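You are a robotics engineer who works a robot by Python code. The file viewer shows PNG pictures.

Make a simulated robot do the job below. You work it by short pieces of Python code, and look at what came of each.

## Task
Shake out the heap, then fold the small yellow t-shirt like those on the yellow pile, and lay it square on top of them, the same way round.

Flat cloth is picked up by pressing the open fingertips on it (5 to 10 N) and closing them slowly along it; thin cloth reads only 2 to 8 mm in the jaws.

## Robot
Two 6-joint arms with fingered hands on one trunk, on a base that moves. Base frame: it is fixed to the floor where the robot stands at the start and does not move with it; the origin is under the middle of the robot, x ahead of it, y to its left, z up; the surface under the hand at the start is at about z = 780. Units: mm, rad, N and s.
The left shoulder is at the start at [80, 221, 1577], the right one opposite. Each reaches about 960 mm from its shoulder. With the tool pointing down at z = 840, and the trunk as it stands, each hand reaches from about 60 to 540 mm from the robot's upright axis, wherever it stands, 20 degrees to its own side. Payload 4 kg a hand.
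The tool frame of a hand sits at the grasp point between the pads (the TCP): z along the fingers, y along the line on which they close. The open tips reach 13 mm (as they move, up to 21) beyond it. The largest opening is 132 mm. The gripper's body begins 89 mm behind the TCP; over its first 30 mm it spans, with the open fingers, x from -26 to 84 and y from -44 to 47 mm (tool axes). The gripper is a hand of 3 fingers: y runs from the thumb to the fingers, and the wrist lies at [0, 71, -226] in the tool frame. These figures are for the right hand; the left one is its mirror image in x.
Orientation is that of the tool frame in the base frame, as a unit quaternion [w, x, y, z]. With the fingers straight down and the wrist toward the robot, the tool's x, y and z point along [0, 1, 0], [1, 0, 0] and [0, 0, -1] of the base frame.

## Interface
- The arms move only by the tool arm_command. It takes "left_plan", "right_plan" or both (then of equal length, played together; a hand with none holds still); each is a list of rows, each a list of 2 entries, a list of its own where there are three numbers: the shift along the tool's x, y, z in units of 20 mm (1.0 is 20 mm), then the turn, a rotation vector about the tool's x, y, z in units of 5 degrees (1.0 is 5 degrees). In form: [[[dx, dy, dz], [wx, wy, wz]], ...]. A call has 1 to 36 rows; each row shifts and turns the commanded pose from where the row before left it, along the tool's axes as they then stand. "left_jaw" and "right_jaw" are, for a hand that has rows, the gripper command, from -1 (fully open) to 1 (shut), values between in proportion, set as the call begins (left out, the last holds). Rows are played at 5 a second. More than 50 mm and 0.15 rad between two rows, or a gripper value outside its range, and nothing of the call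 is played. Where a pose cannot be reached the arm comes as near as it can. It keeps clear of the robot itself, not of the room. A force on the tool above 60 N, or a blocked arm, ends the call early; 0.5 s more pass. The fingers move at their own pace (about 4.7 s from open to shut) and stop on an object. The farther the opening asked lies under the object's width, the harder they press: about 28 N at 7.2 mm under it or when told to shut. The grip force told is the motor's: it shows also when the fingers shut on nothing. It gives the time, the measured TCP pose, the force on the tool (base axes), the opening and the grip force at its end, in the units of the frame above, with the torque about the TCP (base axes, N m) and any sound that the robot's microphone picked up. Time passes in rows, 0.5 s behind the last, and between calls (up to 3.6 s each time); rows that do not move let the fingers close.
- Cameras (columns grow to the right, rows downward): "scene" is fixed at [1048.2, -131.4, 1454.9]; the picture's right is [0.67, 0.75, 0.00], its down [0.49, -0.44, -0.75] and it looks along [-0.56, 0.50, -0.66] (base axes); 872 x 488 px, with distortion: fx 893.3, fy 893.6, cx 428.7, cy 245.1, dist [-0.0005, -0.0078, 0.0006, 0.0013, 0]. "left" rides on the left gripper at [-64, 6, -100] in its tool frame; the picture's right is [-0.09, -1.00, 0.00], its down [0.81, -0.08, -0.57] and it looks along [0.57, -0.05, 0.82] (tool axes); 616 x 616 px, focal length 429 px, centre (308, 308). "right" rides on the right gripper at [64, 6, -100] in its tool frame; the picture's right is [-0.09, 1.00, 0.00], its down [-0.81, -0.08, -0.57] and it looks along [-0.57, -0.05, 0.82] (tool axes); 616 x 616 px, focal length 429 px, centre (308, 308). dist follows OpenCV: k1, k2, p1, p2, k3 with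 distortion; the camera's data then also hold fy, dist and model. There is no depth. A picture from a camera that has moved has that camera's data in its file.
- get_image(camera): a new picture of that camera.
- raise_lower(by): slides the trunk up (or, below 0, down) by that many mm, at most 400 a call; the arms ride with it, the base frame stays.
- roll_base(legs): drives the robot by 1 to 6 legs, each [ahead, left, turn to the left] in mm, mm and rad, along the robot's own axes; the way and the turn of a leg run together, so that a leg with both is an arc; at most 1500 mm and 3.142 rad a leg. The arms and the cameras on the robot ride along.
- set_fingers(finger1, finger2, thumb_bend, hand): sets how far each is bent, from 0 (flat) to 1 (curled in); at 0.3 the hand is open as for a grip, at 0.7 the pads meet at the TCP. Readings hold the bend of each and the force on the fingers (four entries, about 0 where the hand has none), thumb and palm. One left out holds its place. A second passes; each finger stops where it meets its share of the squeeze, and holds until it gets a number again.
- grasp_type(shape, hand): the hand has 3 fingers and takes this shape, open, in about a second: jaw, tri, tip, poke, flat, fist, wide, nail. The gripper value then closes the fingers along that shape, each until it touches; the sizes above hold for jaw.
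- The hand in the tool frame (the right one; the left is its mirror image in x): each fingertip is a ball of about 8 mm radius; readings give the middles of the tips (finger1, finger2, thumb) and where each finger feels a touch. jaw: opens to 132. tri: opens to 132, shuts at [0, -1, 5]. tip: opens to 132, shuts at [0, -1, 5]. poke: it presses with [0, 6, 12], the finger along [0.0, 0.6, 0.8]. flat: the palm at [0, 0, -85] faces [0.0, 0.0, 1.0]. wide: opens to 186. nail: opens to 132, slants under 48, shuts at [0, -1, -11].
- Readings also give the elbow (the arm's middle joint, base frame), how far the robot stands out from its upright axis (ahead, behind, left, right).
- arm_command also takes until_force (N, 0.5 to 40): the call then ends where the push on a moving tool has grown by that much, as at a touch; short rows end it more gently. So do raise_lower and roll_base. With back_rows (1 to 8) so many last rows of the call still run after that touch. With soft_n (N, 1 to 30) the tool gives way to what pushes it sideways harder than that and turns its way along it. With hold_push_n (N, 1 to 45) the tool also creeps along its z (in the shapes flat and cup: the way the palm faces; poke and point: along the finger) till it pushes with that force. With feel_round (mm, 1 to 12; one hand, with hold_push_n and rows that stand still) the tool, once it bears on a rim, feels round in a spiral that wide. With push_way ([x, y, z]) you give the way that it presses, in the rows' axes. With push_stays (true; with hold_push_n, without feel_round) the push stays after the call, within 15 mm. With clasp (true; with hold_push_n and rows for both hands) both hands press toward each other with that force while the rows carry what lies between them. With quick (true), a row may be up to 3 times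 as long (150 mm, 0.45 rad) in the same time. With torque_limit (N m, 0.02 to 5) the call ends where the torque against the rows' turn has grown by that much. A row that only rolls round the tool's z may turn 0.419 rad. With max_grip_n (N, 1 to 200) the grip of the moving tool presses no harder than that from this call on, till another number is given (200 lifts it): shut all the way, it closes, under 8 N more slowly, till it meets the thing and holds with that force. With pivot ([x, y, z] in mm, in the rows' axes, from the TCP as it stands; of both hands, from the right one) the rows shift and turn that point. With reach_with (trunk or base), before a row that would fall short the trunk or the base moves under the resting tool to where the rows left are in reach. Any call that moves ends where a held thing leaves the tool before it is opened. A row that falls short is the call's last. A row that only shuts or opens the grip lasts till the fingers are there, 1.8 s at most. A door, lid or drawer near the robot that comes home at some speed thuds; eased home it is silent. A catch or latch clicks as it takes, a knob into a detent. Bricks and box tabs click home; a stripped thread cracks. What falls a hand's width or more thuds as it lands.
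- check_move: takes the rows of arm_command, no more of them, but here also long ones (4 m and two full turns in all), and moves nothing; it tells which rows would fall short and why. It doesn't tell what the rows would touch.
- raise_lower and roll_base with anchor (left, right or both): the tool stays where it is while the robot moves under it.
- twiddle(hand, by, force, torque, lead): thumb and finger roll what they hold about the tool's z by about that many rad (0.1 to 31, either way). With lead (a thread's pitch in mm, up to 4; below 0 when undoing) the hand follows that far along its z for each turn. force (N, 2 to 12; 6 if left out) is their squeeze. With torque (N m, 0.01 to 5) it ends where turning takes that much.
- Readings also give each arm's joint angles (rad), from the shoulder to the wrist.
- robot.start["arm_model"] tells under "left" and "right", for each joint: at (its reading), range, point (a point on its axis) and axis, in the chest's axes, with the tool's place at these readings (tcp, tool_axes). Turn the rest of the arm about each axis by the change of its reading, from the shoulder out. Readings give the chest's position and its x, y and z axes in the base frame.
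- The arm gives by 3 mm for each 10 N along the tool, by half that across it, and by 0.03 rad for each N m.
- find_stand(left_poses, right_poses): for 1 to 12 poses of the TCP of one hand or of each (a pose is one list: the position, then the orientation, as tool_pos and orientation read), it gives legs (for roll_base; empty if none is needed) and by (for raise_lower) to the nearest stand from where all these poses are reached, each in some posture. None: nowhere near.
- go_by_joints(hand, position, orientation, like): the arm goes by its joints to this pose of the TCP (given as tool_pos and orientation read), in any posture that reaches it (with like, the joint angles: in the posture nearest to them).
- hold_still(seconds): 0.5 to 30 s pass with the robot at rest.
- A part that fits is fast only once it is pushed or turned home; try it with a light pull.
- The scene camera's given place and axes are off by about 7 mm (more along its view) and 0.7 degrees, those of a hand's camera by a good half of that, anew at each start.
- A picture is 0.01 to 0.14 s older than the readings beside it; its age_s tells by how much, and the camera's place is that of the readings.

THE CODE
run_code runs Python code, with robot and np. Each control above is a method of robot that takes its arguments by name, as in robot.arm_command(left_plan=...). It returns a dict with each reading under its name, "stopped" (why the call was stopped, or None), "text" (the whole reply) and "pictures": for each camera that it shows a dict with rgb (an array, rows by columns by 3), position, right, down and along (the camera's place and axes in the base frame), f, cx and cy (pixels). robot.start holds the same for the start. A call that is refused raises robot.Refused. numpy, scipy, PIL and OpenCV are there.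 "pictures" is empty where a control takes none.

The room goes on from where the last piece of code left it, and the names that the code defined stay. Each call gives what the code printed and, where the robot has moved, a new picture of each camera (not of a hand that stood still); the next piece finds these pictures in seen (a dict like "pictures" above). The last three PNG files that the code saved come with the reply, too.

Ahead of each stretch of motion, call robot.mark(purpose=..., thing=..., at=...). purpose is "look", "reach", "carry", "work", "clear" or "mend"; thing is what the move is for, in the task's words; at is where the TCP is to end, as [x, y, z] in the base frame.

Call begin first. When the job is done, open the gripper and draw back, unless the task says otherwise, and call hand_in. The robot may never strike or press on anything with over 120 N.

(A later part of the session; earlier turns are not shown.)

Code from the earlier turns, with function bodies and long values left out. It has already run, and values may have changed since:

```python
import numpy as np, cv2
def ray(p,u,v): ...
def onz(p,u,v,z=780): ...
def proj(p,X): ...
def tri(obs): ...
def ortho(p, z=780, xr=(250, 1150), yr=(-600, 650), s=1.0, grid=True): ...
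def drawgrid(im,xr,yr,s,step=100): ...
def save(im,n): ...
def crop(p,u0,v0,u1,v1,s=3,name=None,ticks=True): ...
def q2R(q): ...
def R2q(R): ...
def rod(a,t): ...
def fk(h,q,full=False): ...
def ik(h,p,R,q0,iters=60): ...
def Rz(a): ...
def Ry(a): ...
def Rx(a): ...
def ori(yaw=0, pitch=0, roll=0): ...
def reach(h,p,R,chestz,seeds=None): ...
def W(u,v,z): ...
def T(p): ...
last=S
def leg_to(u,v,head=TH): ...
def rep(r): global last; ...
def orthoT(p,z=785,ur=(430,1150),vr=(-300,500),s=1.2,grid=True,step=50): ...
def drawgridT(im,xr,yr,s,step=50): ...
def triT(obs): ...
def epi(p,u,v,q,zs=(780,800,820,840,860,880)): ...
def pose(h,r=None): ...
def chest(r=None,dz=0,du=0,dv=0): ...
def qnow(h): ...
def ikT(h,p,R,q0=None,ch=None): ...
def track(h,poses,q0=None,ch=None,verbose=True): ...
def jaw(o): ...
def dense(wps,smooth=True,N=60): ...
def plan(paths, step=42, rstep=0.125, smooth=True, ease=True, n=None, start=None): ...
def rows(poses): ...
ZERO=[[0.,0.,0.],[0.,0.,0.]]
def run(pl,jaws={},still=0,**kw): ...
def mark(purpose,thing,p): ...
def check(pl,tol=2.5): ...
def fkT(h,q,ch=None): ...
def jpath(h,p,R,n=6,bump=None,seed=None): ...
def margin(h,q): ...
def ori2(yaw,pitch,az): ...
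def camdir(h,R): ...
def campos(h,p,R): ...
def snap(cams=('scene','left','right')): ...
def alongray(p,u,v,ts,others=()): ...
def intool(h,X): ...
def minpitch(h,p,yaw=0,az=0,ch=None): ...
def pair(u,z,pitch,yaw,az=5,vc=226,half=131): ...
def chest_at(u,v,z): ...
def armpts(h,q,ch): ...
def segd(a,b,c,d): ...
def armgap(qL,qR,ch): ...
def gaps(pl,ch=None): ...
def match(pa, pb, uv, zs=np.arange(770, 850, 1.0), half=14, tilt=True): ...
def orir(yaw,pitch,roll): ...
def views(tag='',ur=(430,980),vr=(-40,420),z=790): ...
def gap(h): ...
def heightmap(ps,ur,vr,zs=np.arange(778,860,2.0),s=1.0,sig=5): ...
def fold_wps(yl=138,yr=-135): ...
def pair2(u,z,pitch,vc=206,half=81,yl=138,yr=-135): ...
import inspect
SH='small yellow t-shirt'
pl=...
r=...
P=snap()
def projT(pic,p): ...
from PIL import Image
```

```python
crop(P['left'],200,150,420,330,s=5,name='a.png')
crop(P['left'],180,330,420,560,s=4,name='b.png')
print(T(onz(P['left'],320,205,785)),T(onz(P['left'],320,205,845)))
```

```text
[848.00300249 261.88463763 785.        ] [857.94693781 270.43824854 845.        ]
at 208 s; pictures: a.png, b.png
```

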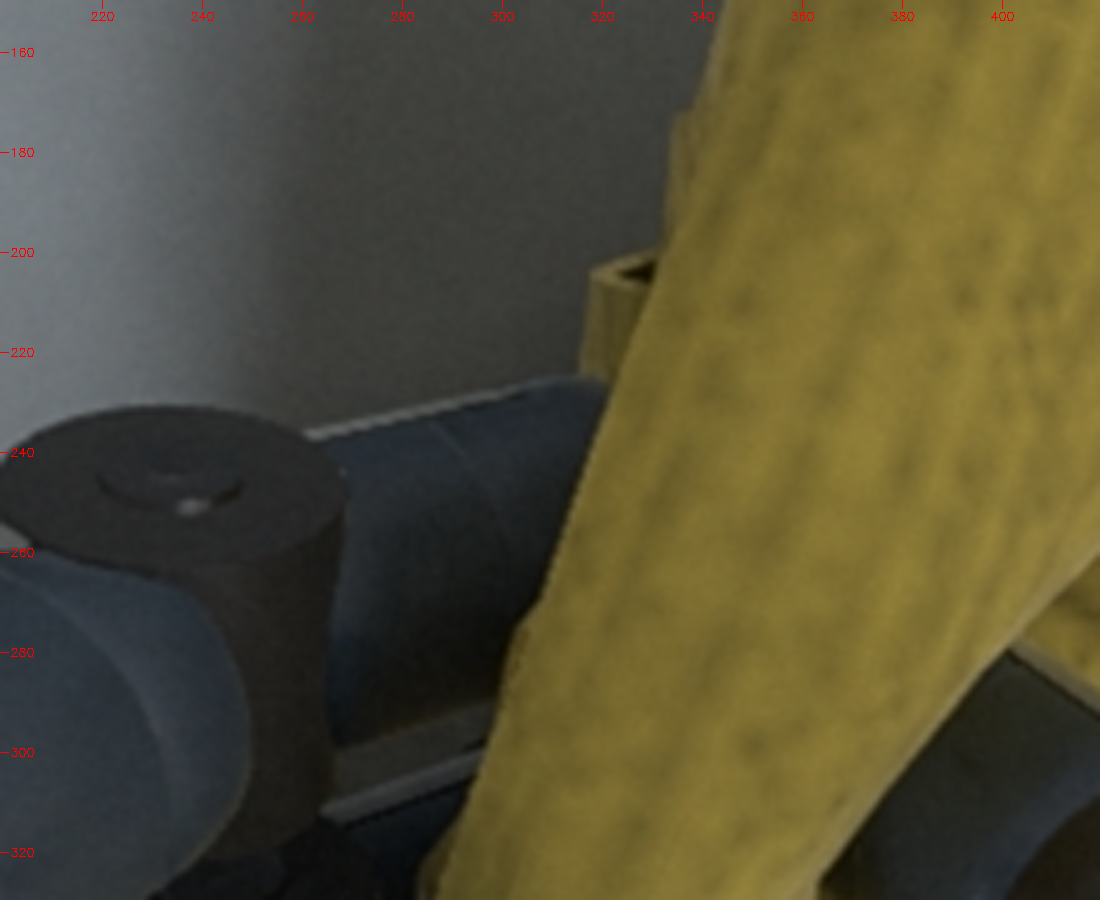

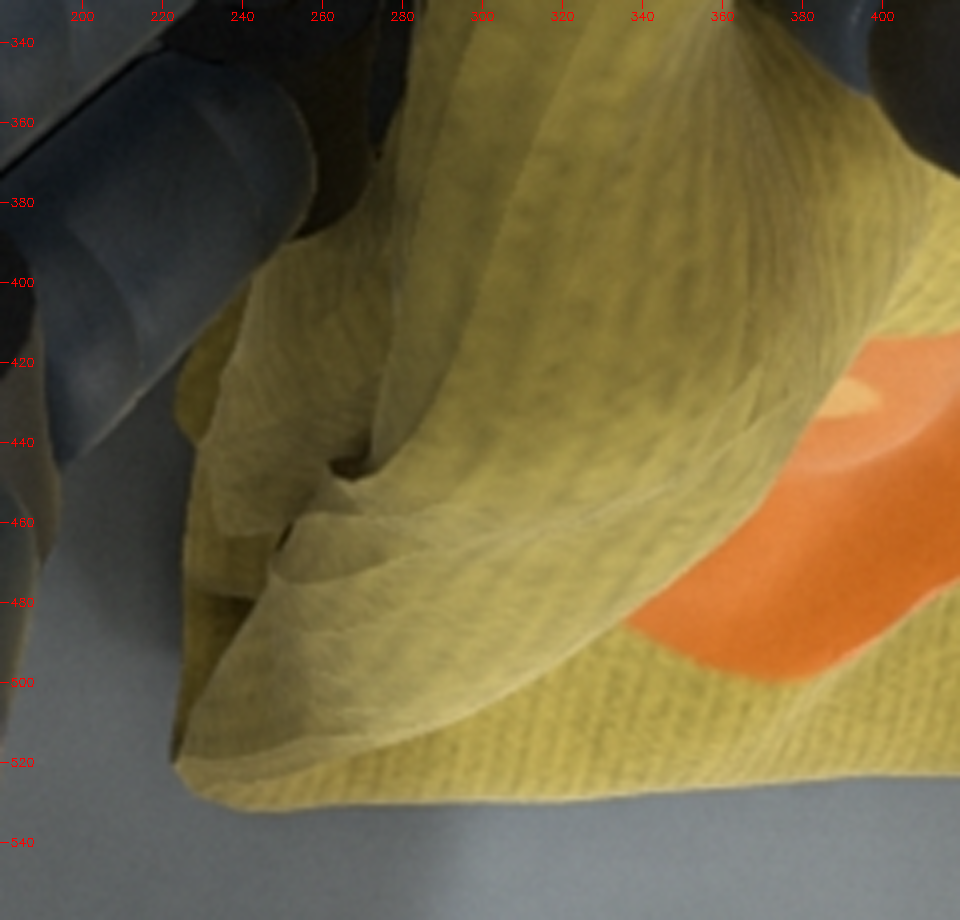

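```python
am=robot.start['arm_model']
print(am['left'].keys() if isinstance(am['left'],dict) else type(am['left']))
print(str(am['left'])[:1200])
def HH(u,vc,z,pit,du=3.4,half=77):
    return {'left':(np.array([u-du,vc+half,z]),orir(92,pit,-4)),'right':(np.array([u+du,vc-half,z]),orir(-88,pit,4))}
for cz in (1350,1450,1530):
  for (bu,u,z,pit) in [(216,760,980,30),(216,680,1040,40),(216,640,1050,40),(216,640,1050,50),(120,544,1050,40),(120,544,1000,40),(120,600,950,35),(120,670,890,22),(120,706,835,8)]:
    ch=chest_at(bu,202.5,cz)
    o=[]
    for h in ('left','right'):
        p,R=HH(u,195.8,z,pit)[h]
        q,e=ikT(h,p,R,None,ch); o.append((np.round(q,2),round(e,1)))
    print(cz,bu,u,z,pit,o[0],o[1][1])
```

```text
dict_keys(['at', 'range', 'point', 'axis', 'slides', 'tcp', 'tool_axes'])
{'at': [-0.00017, 0.63949, 0.0, 0.98943, 0.0, -1.82439, 0.00017], 'range': [[-1.8675, 1.8675], [-1.15192, 2.16421], [0.0, 0.0], [0.03491, 2.56563], [-2.86234, 2.86234], [-2.00713, 2.00713], [-3.00197, 3.00197]], 'point': [[73.8, 219.7, 104.2], [74.2, 219.8, 0.6], [141.7, 219.8, -89.5], [329.5, 219.9, -276.7], [441.0, 219.9, -307.8], [673.2, 219.9, -293.5], [659.8, 219.9, -362.2]], 'axis': [[-0.0037, -0.0007, 1.0], [-0.0002, -1.0, -0.0007], [0.0, 0.0, 0.0], [-0.0002, -1.0, -0.0007], [-0.9981, 0.0002, -0.0619], [-0.0002, -1.0, -0.0007], [0.1905, -0.0007, 0.9817]], 'slides': [False, False, False, False, False, False, False], 'tcp': [720.8, 220.0, -525.0], 'tool_axes': [[0.0001, 1.0, 0.0007], [0.8745, -0.0004, 0.4851], [0.4851, 0.0006, -0.8745]]}
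1350 216 760 980 30 (array([-0.19,  0.08,  2.19,  0.64, -1.55,  1.85]), np.float64(0.2)) 0.0
1350 216 680 1040 40 (array([-0.28, -0.12,  2.54,  0.54, -1.52,  1.88]), np.float64(0.0)) 0.0
1350 216 640 1050 40 (array([-0.34, -0.21,  2.57,  0.5 , -1.53,  1.93]), np.float64(45.0)) 39.8
1350 216 640 1050 50 (array([-0.4 , -0.37,  2.57,  0.43, -1.25,  1.79]), np.float64(55.1)) 53.5
1350 120 544 1050 40 (array([-0.34, -0.21,  2.57,  0.5 , -1.53,  1.93]), np.float64(45.0)) 39.8
1350 120 544 1000 40 (array([-0.34, -0.33,  2.57,  0.51, -1.34,  1.83]), np.float64(0.7)) 0.1
1350 120 600 950 35 (array([-0.25, -0.19,  2.33,  0.6 , -1.36,  1.76]), np.float64(0.1)) 0.1
1350 120 670 890 22 (array([-0.17,  0.07,  1.95,  0.68, -1.48,  1.78]), np.float64(0.0)) 0.0
1350 120 706 835 8 (array([-0.14,  0.27,  1.57,  0.73, -1.54,  1.79]), np.float64(0.0)) 0.0
1450 216 760 980 30 (array([-0.19, -0.04,  2.  ,  0.67, -1.31,  1.67]), np.float64(0.1)) 0.1
1450 216 680 1040 40 (array([-0.28, -0.3 ,  2.35,  0.58, -1.21,  1.68]), np.float64(0.0)) 0.0
1450 216 640 1050 40 (array([-0.34, -0.41,  2.46,  0.54, -1.18,  1.73]), np.float64(0.0)) 0.0
1450 216 640 1050 50 (array([-0.4 , -0.51,  2.44,  0.52, -0.91,  1.6 ]), np.float64(0.1)) 0.1
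1450 120 544 1050 40 (array([-0.34, -0.41,  2.46,  0.54, -1.18,  1.73]), np.float64(0.0)) 0.0
1450 120 544 1000 40 (array([-0.34, -0.45,  2.34,  0.59, -1.04,  1.63]), np.float64(0.0)) 0.0
1450 120 600 950 35 (array([-0.25, -0.27,  2.1 ,  0.67, -1.11,  1.57]), np.float64(0.0)) 0.0
1450 120 670 890 22 (array([-0.17,  0.02,  1.71,  0.72, -1.25,  1.59]), np.float64(0.0)) 0.0
1450 120 706 835 8 (array([-0.14,  0.26,  1.28,  0.76, -1.33,  1.59]), np.float64(0.0)) 0.0
1530 216 760 980 30 (array([-0.19, -0.07,  1.8 ,  0.72, -1.13,  1.51]), np.float64(0.1)) 0.1
1530 216 680 1040 40 (array([-0.28, -0.36,  2.16,  0.66, -1.  ,  1.52]), np.float64(0.1)) 0.2
1530 216 640 1050 40 (array([-0.34, -0.47,  2.26,  0.62, -0.96,  1.56]), np.float64(0.0)) 0.0
1530 216 640 1050 50 (array([-0.4 , -0.54,  2.22,  0.65, -0.7 ,  1.41]), np.float64(0.1)) 0.1
1530 120 544 1050 40 (array([-0.34, -0.47,  2.26,  0.62, -0.96,  1.56]), np.float64(0.0)) 0.0
1530 120 544 1000 40 (array([-0.34, -0.47,  2.11,  0.69, -0.84,  1.45]), np.float64(0.0)) 0.0
1530 120 600 950 35 (array([-0.25, -0.28,  1.87,  0.76, -0.93,  1.39]), np.float64(0.0)) 0.0
1530 120 670 890 22 (array([-0.17,  0.03,  1.46,  0.79, -1.08,  1.41]), np.float64(0.1)) 0.1
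1530 120 706 835 8 (array([-0.14,  0.34,  0.94,  0.83, -1.14,  1.38]), np.float64(0.0)) 0.0
at 208 s; pictures: none, as the robot has not moved
```

```python
def HP(lst):
    return {h:[HH(*a)[h] for a in lst] for h in ('left','right')}
mark('carry',SH,(677,273,990))
pl=plan(HP([(785,195.8,925,26),(680,195.8,990,40)]),step=26)
if check(pl):
    print(gaps(pl))
    r=run(pl)
    print(gap('left'),gap('right'))
```

```text
left maxerr 0.1 bad [] qend [-0.28 -0.23  2.46  0.55 -1.35  1.78] min [-0.28 -0.23  1.53  0.55 -1.52  1.76] max [-0.13  0.34  2.46  0.72 -1.35  1.78] maxstep 0.13
right maxerr 0.1 bad [] qend [-0.22 -0.21  2.45  0.61 -1.44  1.69] min [-0.22 -0.21  1.5   0.61 -1.59  1.68] max [-0.1   0.37  2.45  0.75 -1.44  1.7 ] maxstep 0.14
10 rows; every row is in reach
left fingertips at the last pose, as now bent (base frame): [[628.0, 393.0, 996.0], [611.0, 386.0, 980.0], [623.0, 370.0, 991.0]]
right fingertips at the last pose, as now bent (base frame): [[662.0, 243.0, 994.0], [644.0, 239.0, 978.0], [649.0, 257.0, 988.0]]
[154, 154, 154, 154, 154, 154, 154, 154, 154, 154, 154]
t 210.1 stopped None
left uvz [677.5 273.6 990.8] F [-0.3, 0.0, -2.8] open 9.9 grip 28.3 q [-0.28 -0.23  2.47  0.55 -1.35  1.79]
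right uvz [683.5 119.8 989.5] F [0.4, -0.2, 0.7] open 4.0 grip 27.9 q [-0.22 -0.22  2.46  0.59 -1.43  1.7 ]
base uv [216.3 202.5] head -0.03 chest z 1350.4
left off [0.9 0.8 0.8] 0.4 deg
right off [ 0.1  1.  -0.5] 0.4 deg
19.4 16.1
at 210 s; pictures: scene, right, left
```

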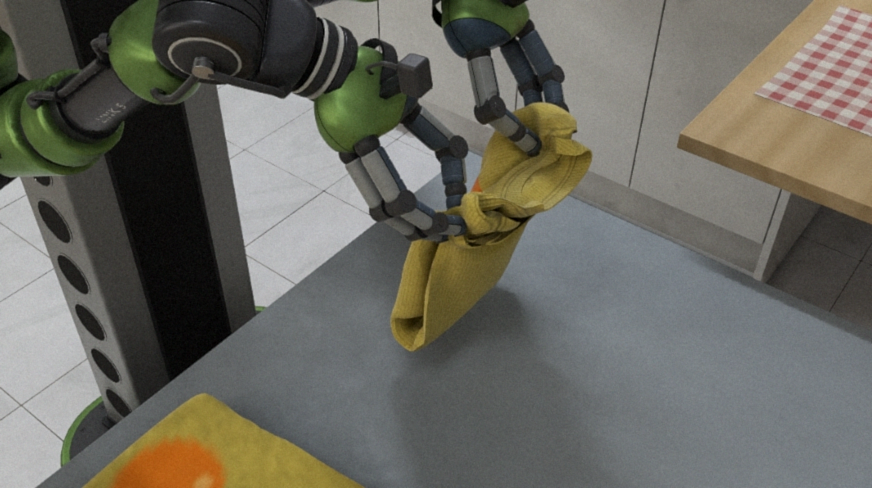

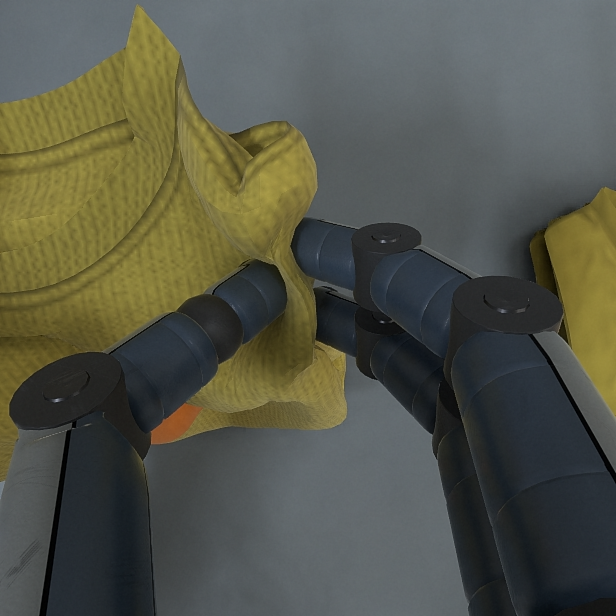

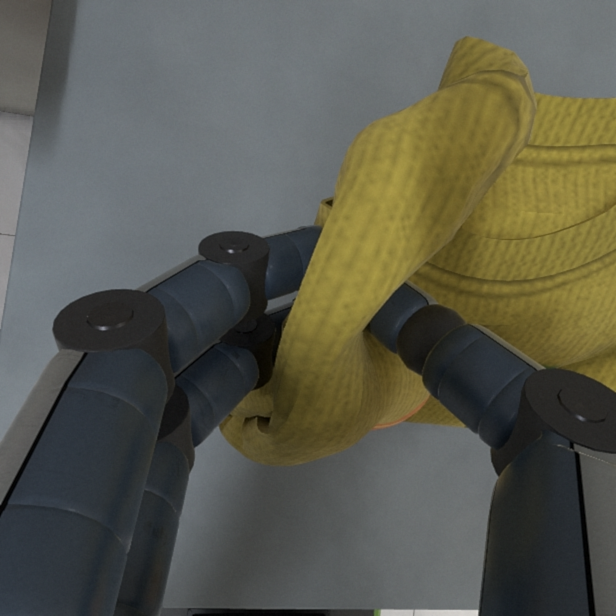

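```python
P=snap()
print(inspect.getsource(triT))
crop(P['scene'],360,90,620,370,s=3,name='a.png')
for s in [(392,320),(400,340),(413,350)]:
    for rr in [(343,424),(345,400),(345,360)]:
        print(s,rr,triT((P['scene'],*s),(P['right'],*rr)) if triT.__code__.co_argcount!=4 else triT(P['scene'],s,P['right'],rr))
```

```text
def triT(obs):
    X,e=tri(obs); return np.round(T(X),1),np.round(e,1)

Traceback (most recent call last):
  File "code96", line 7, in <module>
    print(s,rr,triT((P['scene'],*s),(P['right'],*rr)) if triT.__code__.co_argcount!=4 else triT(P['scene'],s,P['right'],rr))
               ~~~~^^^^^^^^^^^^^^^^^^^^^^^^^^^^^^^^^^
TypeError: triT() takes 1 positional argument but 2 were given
at 210 s; pictures: a.png
```

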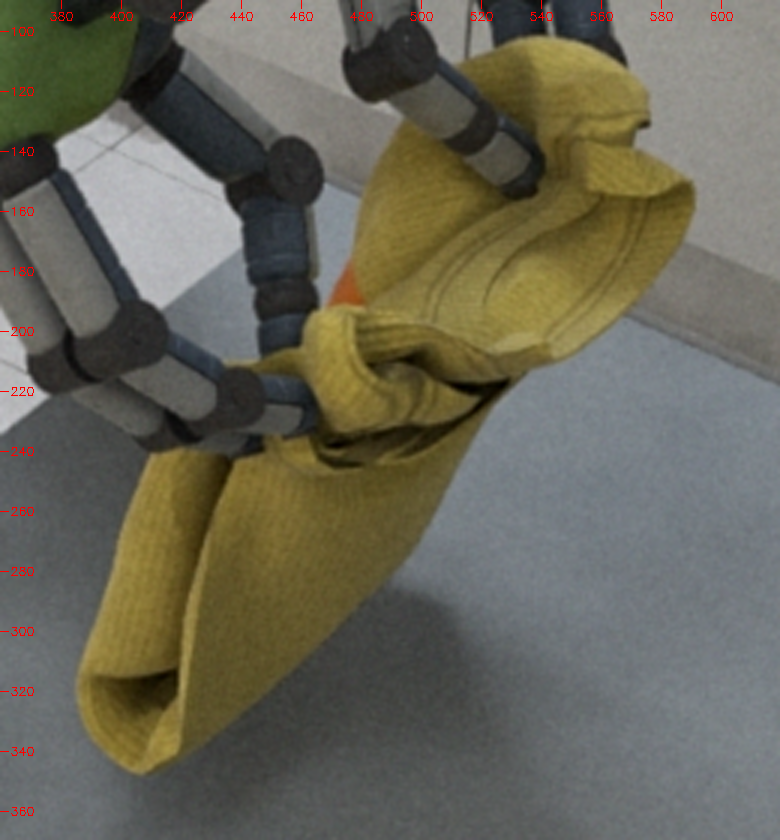

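```python
for s in [(386,320),(393,338),(407,347)]:
    for rr in [(340,427),(346,410),(346,380),(345,358)]:
        print(s,rr,triT([(P['scene'],*s),(P['right'],*rr)]))
```

```text
(386, 320) (340, 427) (array([619. , 118.7, 846.5]), array([1.3, 1.3]))
(386, 320) (346, 410) (array([628. , 112.7, 856.8]), array([4., 4.]))
(386, 320) (346, 380) (array([641.1, 107.4, 869.9]), array([10.3, 10.3]))
(386, 320) (345, 358) (array([650.3, 103.8, 879.8]), array([14.7, 14.7]))
(393, 338) (340, 427) (array([617.8, 122.2, 818.9]), array([3.3, 3.3]))
(393, 338) (346, 410) (array([627.5, 115.8, 830.2]), array([0.2, 0.2]))
(393, 338) (346, 380) (array([641.7, 110.1, 844.1]), array([6.9, 6.9]))
(393, 338) (345, 358) (array([651.7, 106.3, 854.8]), array([11.8, 11.8]))
(407, 347) (340, 427) (array([622.2, 126.3, 807.5]), array([10.7, 10.7]))
(407, 347) (346, 410) (array([631.9, 119.9, 818.4]), array([7.3, 7.3]))
(407, 347) (346, 380) (array([646. , 114.5, 831.2]), array([0.2, 0.2]))
(407, 347) (345, 358) (array([656. , 110.8, 841.3]), array([5.5, 5.5]))
at 210 s; pictures: none, as the robot has not moved
```

```python
print(last['stands out'])
mark('carry',SH,(590,-49,1055))
r=rep(robot.raise_lower(by=65))
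if not r['stopped']:
    r=rep(robot.roll_base(legs=[leg_to(128,-120)]))
print(gap('left'),gap('right'))
```

```text
[490.0, 290.0, 310.0, 310.0]
t 211.9 stopped None
left uvz [ 677.4  273.2 1055.1] F [-0.1, -0.4, -2.9] open 9.9 grip 28.4 q [-0.29 -0.23  2.46  0.55 -1.35  1.79]
right uvz [ 683.4  119.4 1054.2] F [-0.1, 0.1, 0.3] open 4.0 grip 28.0 q [-0.22 -0.22  2.46  0.6  -1.43  1.7 ]
base uv [216.3 202.5] head -0.03 chest z 1415.1
t 214.7 stopped None
left uvz [ 586.1  -50.1 1055.6] F [0.0, 0.6, -3.0] open 9.9 grip 28.0 q [-0.29 -0.23  2.46  0.55 -1.35  1.79]
right uvz [ 590.5 -203.7 1054.4] F [0.2, 0.0, 1.2] open 4.0 grip 28.1 q [-0.22 -0.22  2.46  0.6  -1.43  1.7 ]
base uv [ 123.4 -115.6] head -0.6 chest z 1415.1
19.4 16.1
at 215 s; pictures: scene, right, left
```

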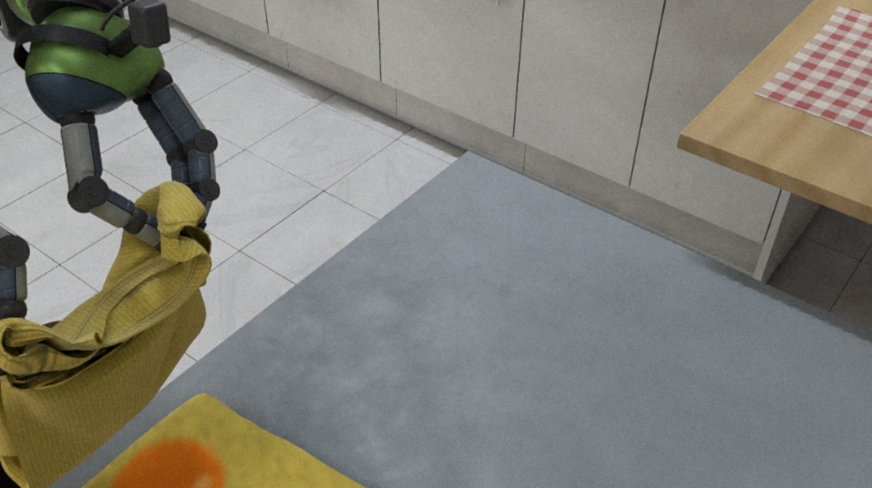

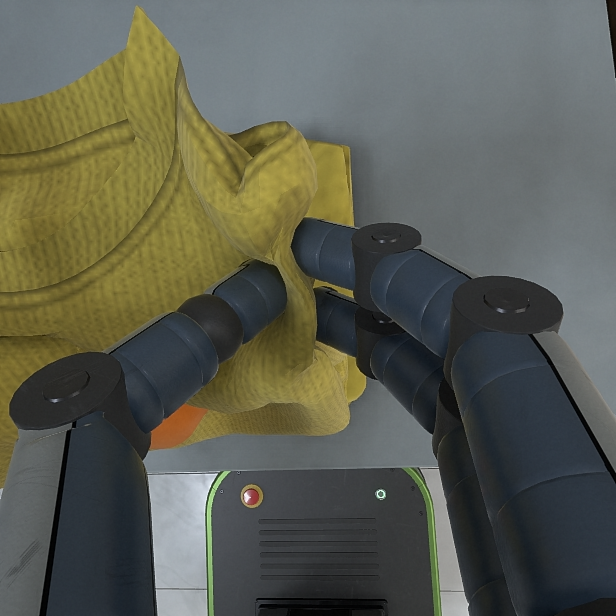

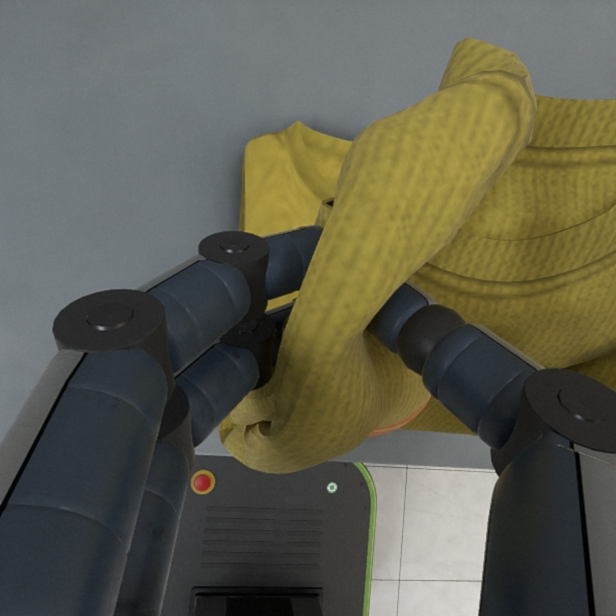

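```python
P=snap()
P0=P
for nm,c,px in [('farL','left',(246,142)),('collarL','left',(298,122)),('leftedge','left',(240,225)),('farR','right',(350,147)),('Redge','right',(353,222)),('nearR','right',(366,392)),('nearR2','right',(355,400))]:
    print(nm,[T(onz(P[c],*px,z)).round(1) for z in (805,815)])
print('fold R',T(onz(P['right'],345,430,900)),T(onz(P['right'],348,405,890)))
save(np.hstack([crop(P['left'],200,100,400,480,s=2.5),crop(P['right'],260,100,460,480,s=2.5)]),'a.png')
```

```text
farL [array([743.3, -19.6, 805. ]), array([738.6, -19.9, 815. ])]
collarL [array([769.4, -63.1, 805. ]), array([764. , -62.2, 815. ])]
leftedge [array([669.3, -22.3, 805. ]), array([666.6, -22.6, 815. ])]
farR [array([ 748.4, -221.9,  805. ]), array([ 743.7, -221.7,  815. ])]
Redge [array([ 680.9, -220.2,  805. ]), array([ 678. , -220.1,  815. ])]
nearR [array([ 535.3, -221.7,  805. ]), array([ 536.4, -221.5,  815. ])]
nearR2 [array([ 529.1, -212.2,  805. ]), array([ 530.4, -212.2,  815. ])]
fold R [ 523.11569399 -205.43752935  900.        ] [ 536.83569961 -208.00995047  890.        ]
at 215 s; pictures: a.png
```

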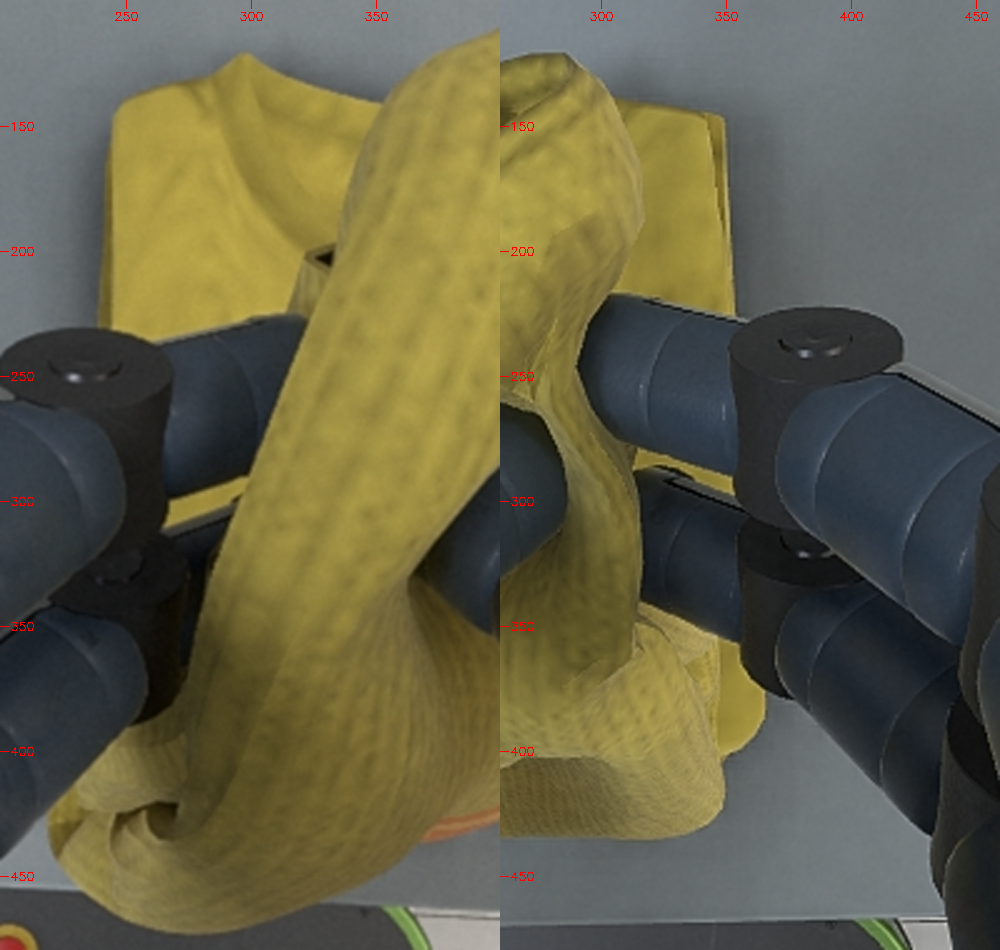

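```python
crop(P['scene'],0,160,300,488,s=3,name='a.png')
for s in [(205,305),(206,318),(200,332)]:
    for l in [(221,432),(226,412),(240,398),(235,455)]:
        print(s,l,triT([(P['scene'],*s),(P['left'],*l)]))
for z in (880,900,920,950): print(z,T(onz(P['left'],221,432,z)).round(1),T(onz(P['scene'],203,325,z)).round(1))
```

```text
(205, 305) (221, 432) (array([524.6, -20.4, 918.2]), array([9.6, 9.6]))
(205, 305) (226, 412) (array([535.6, -24.2, 927.9]), array([6.8, 6.8]))
(205, 305) (240, 398) (array([545.3, -30.7, 939. ]), array([7., 7.]))
(205, 305) (235, 455) (array([518.6, -24.8, 919.4]), array([16.9, 16.9]))
(206, 318) (221, 432) (array([520.8, -20. , 899.6]), array([9.6, 9.6]))
(206, 318) (226, 412) (array([532.6, -24.1, 910.4]), array([6.6, 6.6]))
(206, 318) (240, 398) (array([543.1, -31. , 922.7]), array([6.8, 6.8]))
(206, 318) (235, 455) (array([514.2, -24.7, 900.8]), array([17.5, 17.5]))
(200, 332) (221, 432) (array([514.6, -21.8, 879.7]), array([6.7, 6.7]))
(200, 332) (226, 412) (array([527.6, -26.2, 892.3]), array([3.5, 3.5]))
(200, 332) (240, 398) (array([538.9, -33.6, 905.8]), array([3.8, 3.8]))
(200, 332) (235, 455) (array([507. , -26.6, 879.8]), array([15.2, 15.2]))
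880 [510.4 -27.  880. ] [515.3  -9.9 880. ]
900 [514.6 -27.4 900. ] [532.4 -20.6 900. ]
920 [518.8 -27.8 920. ] [549.5 -31.3 920. ]
950 [525.1 -28.5 950. ] [575.2 -47.4 950. ]
at 215 s; pictures: a.png
```

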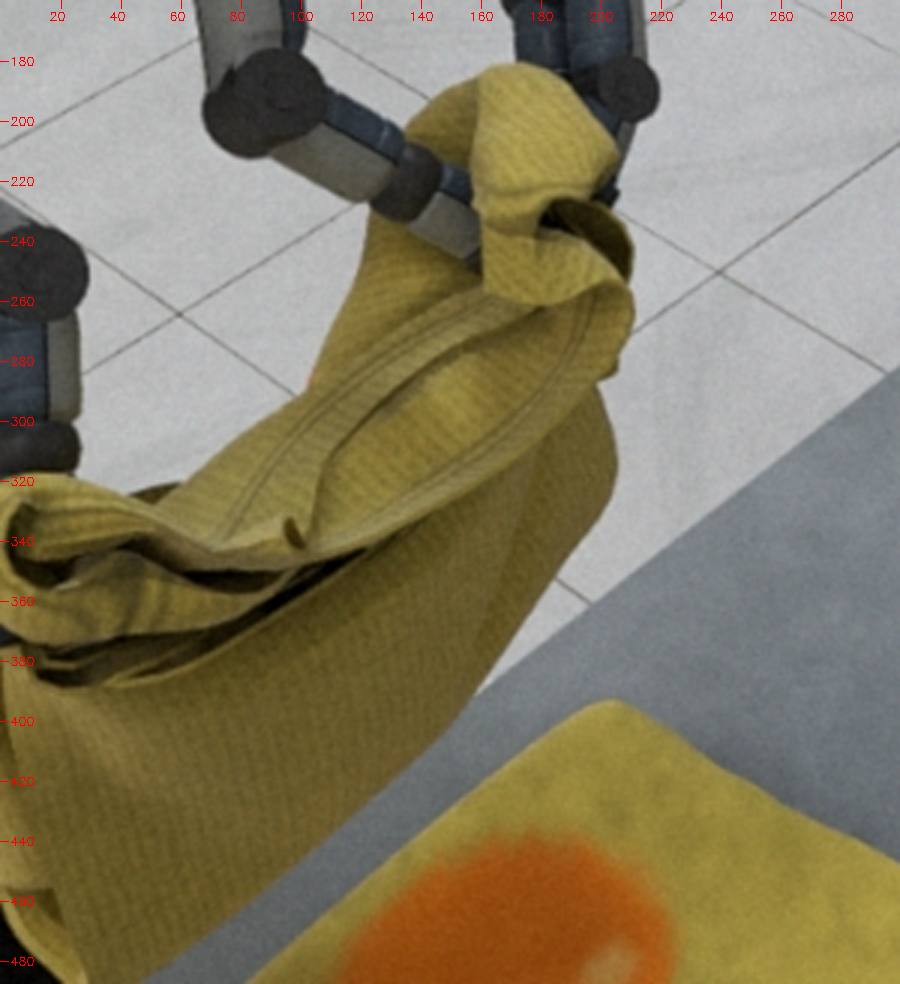

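```python
mark('carry',SH,(680,-53,882))
pl=plan(HP([(566,-135,1000,40),(597,-136,966,37),(648,-134,926,30),(684,-130,882,21)]),step=18)
if check(pl):
    print(min(gaps(pl)))
    r=run(pl)
    print(gap('left'),gap('right'))
```

```text
left maxerr 0.2 bad [] qend [-0.17  0.06  1.74  0.71 -1.32  1.65] min [-0.35 -0.36  1.74  0.53 -1.35  1.65] max [-0.17  0.06  2.45  0.71 -1.14  1.78] maxstep 0.08
right maxerr 0.1 bad [] qend [-0.12  0.09  1.72  0.73 -1.41  1.55] min [-0.22 -0.35  1.72  0.6  -1.43  1.52] max [-0.12  0.09  2.44  0.73 -1.28  1.69] maxstep 0.09
14 rows; every row is in reach
left fingertips at the last pose, as now bent (base frame): [[691.0, 73.0, 883.0], [670.0, 67.0, 874.0], [684.0, 51.0, 881.0]]
right fingertips at the last pose, as now bent (base frame): [[726.0, -76.0, 883.0], [705.0, -81.0, 873.0], [712.0, -64.0, 880.0]]
154
t 218.2 stopped None
left uvz [680.4 -52.  881.9] F [0.2, -0.6, -1.4] open 9.9 grip 28.3 q [-0.18  0.04  1.77  0.7  -1.32  1.66]
right uvz [ 687.3 -206.4  882.8] F [0.1, 0.2, 0.7] open 4.0 grip 28.6 q [-0.12  0.07  1.74  0.73 -1.41  1.56]
base uv [ 123.4 -115.6] head -0.6 chest z 1415.1
left off [-0.2  1.  -0.1] 0.3 deg
right off [-0.1  0.6  0.8] 0.3 deg
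19.4 16.1
at 218 s; pictures: scene, right, left
```

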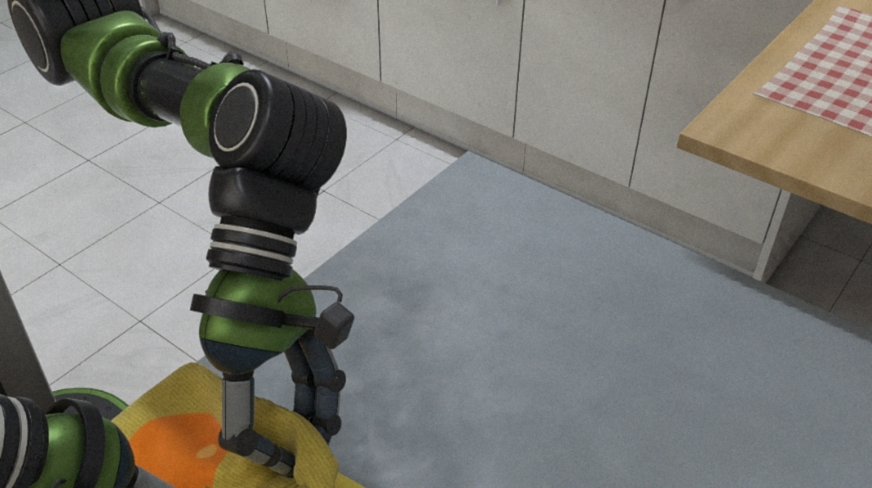

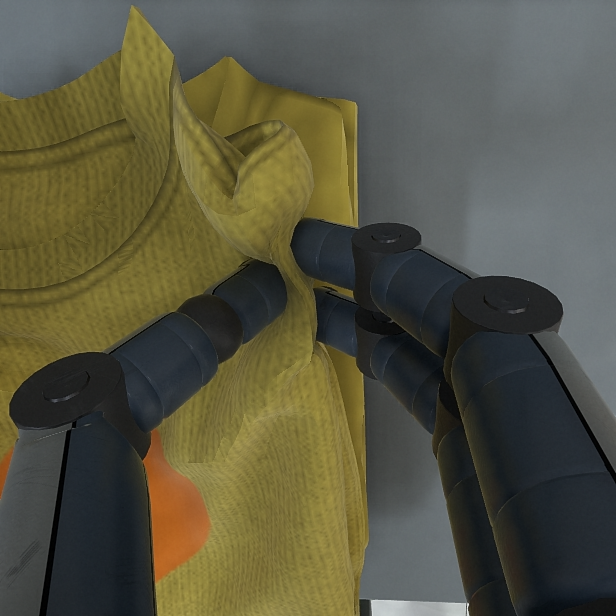

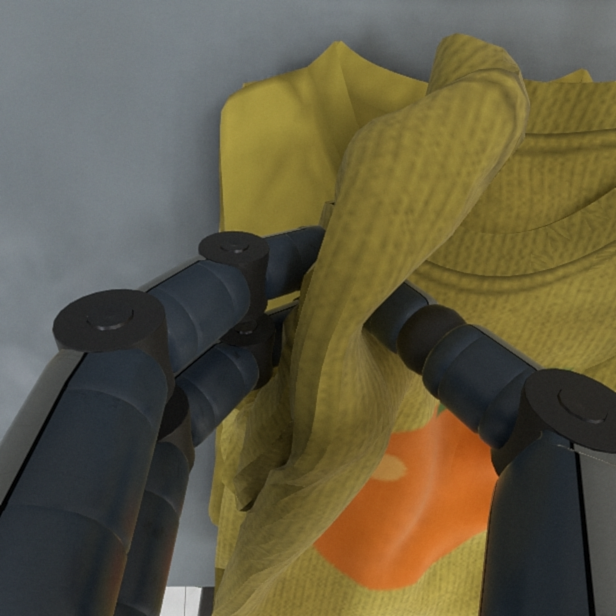

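```python
P=snap()
for nm,c,px,zs in [('pile farL','left',(222,100),(810,)),('pile collarL','left',(338,41),(810,)),('pile collarR','left',(583,69),(810,)),('pile collarR','right',(229,57),(810,)),('pile farR','right',(356,102),(810,)),('pile nearL','left',(210,518),(800,812)),('pile nearR','right',(368,540),(800,812)),('shirt L','left',(214,605),(825,835,845)),('shirt R','right',(360,590),(825,835,845)),('shirt R2','right',(355,470),(825,835,845)),('shirt nearL','scene',(193,363),(835,845,855))]:
    print(nm,[T(onz(P[c],*px,z)).round(1).tolist() for z in zs])
print('pile nearL scene',[T(onz(P0['scene'],204,393,z)).round(1).tolist() for z in (815,825)])
save(np.hstack([orthoT(P['left'],z=822,ur=(470,800),vr=(-270,30),s=2),orthoT(P['right'],z=822,ur=(470,800),vr=(-270,30),s=2)]),'b.png')
```

```text
pile farL [[739.3, -18.8, 810.0]]
pile collarL [[766.8, -61.8, 810.0]]
pile collarR [[772.3, -167.3, 810.0]]
pile collarR [[769.3, -171.8, 810.0]]
pile farR [[749.1, -221.9, 810.0]]
pile nearL [[536.7, -25.3, 800.0], [547.0, -25.9, 812.0]]
pile nearR [[530.9, -222.7, 800.0], [541.8, -222.3, 812.0]]
shirt L [[507.5, -31.5, 825.0], [519.0, -31.7, 835.0], [530.5, -32.0, 845.0]]
shirt R [[524.1, -217.4, 825.0], [534.9, -217.4, 835.0], [545.7, -217.4, 845.0]]
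shirt R2 [[591.5, -216.8, 825.0], [598.4, -216.8, 835.0], [605.3, -216.8, 845.0]]
shirt nearL [[505.9, -23.4, 835.0], [513.9, -28.2, 845.0], [522.0, -32.9, 855.0]]
pile nearL scene [[525.3, -31.8, 815.0], [532.8, -36.3, 825.0]]
at 218 s; pictures: b.png
```

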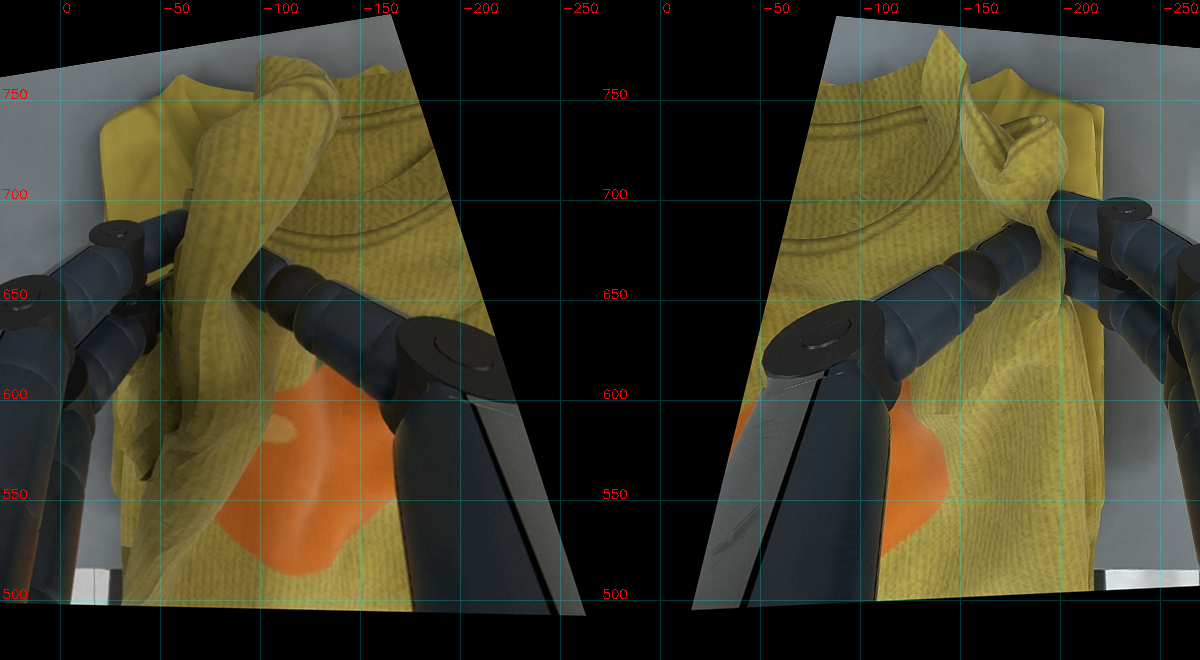

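```python
mark('carry',SH,(703,-49,835))
pl=plan(HP([(700,-127.5,858,13),(706,-126.5,835,6)]),step=14)
if check(pl):
    r=run(pl)
    print(gap('left'),gap('right'))
    P=snap()
    for nm,c,px,zs in [('shirt nearL','scene',(193,363),(835,845,855))]:
        pass
    save(np.hstack([orthoT(P['left'],z=822,ur=(470,800),vr=(-270,30),s=2),orthoT(P['right'],z=822,ur=(470,800),vr=(-270,30),s=2)]),'b.png')
```

```text
left maxerr 0.0 bad [] qend [-0.14  0.26  1.39  0.75 -1.43  1.69] min [-0.17  0.06  1.39  0.71 -1.43  1.65] max [-0.14  0.26  1.75  0.75 -1.32  1.69] maxstep 0.1
right maxerr 0.0 bad [] qend [-0.1   0.3   1.34  0.76 -1.5   1.6 ] min [-0.12  0.08  1.34  0.73 -1.5   1.56] max [-0.1   0.3   1.73  0.76 -1.41  1.6 ] maxstep 0.1
5 rows; every row is in reach
left fingertips at the last pose, as now bent (base frame): [[713.0, 79.0, 833.0], [690.0, 73.0, 830.0], [705.0, 57.0, 834.0]]
right fingertips at the last pose, as now bent (base frame): [[747.0, -69.0, 832.0], [724.0, -75.0, 828.0], [732.0, -57.0, 832.0]]
t 219.5 stopped None
left uvz [702.4 -50.1 838.1] F [0.1, 0.6, 4.4] open 10.2 grip 27.8 q [-0.14  0.25  1.42  0.75 -1.43  1.71]
right uvz [ 709.2 -203.5  839.2] F [-0.5, -0.3, 8.1] open 4.3 grip 28.1 q [-0.1   0.28  1.38  0.76 -1.51  1.6 ]
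base uv [ 123.4 -115.6] head -0.6 chest z 1415.4
left off [-0.2 -0.6  3.1] 0.6 deg
right off [-0.2  0.   4.2] 0.3 deg
19.4 16.1
at 220 s; pictures: scene, right, left, b.png
```

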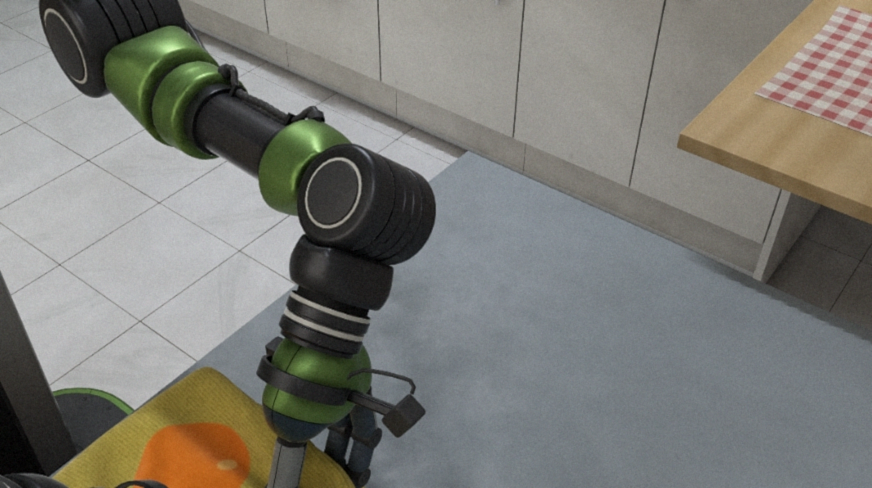

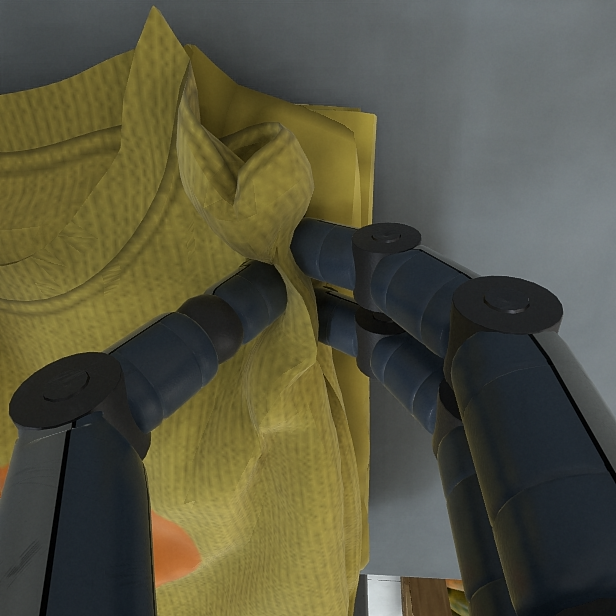

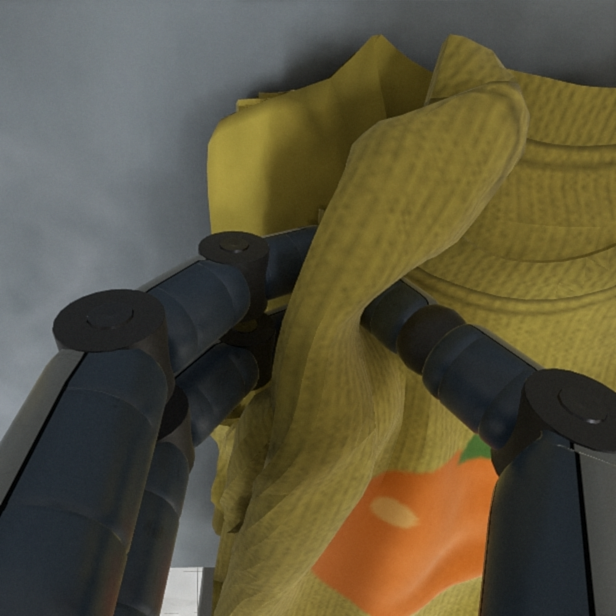

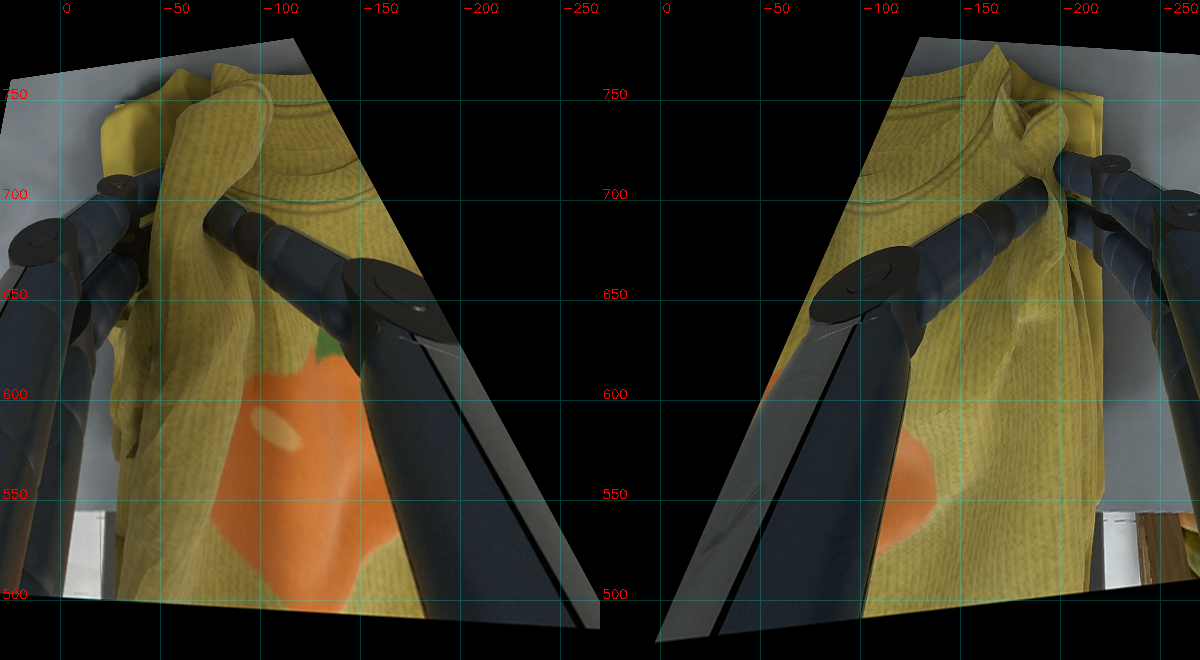

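```python
mark('clear',SH,(700,-30,900))
pL,RL=pose('left'); pR,RR=pose('right')
def seq(p,R,s,out):
    L=[(p,R)]
    dz=[5,8,9,10,10,10,11,12,14,18,28,44,58,64]
    dv=[0,0,.1,.25,.4,.55,.7,.85,1,1.1,1.2,1.3,1.35,1.4]
    for a,b in zip(dz,dv): L.append((p+np.array([0,s*out*b,a]),R))
    return L
pl={'left':seq(pL,RL,1,14),'right':seq(pR,RR,-1,10)}
if check(pl):
    r=run(pl,{'left':48,'right':42})
    print(gap('left'),gap('right'))
```

```text
left maxerr 0.2 bad [] qend [-0.09  0.27  1.57  0.75 -1.59  1.8 ] min [-0.14  0.26  1.4   0.75 -1.59  1.7 ] max [-0.09  0.27  1.57  0.75 -1.43  1.8 ] maxstep 0.04
right maxerr 0.1 bad [] qend [-0.07  0.31  1.52  0.77 -1.66  1.7 ] min [-0.1   0.3   1.35  0.76 -1.66  1.6 ] max [-0.07  0.31  1.52  0.77 -1.5   1.7 ] maxstep 0.04
14 rows; every row is in reach
left fingertips at the last pose, as now bent (base frame): [[709.0, 98.0, 897.0], [687.0, 91.0, 894.0], [702.0, 76.0, 898.0]]
right fingertips at the last pose, as now bent (base frame): [[750.0, -83.0, 896.0], [727.0, -88.0, 892.0], [735.0, -71.0, 896.0]]
t 223.4 stopped None
left uvz [703.5 -30.5 898.5] F [0.3, -0.4, -1.3] open 48.8 grip 0.0 q [-0.1   0.26  1.59  0.75 -1.59  1.8 ]
right uvz [ 710.1 -217.1  898.6] F [-0.2, 0.2, -0.4] open 43.2 grip 0.0 q [-0.07  0.29  1.54  0.77 -1.66  1.71]
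base uv [ 123.4 -115.6] head -0.6 chest z 1415.1
left off [ 1.1  0.  -3.6] 0.1 deg
right off [ 0.8  0.3 -4.6] 0.2 deg
65.8 58.8
at 223 s; pictures: scene, right, left
```

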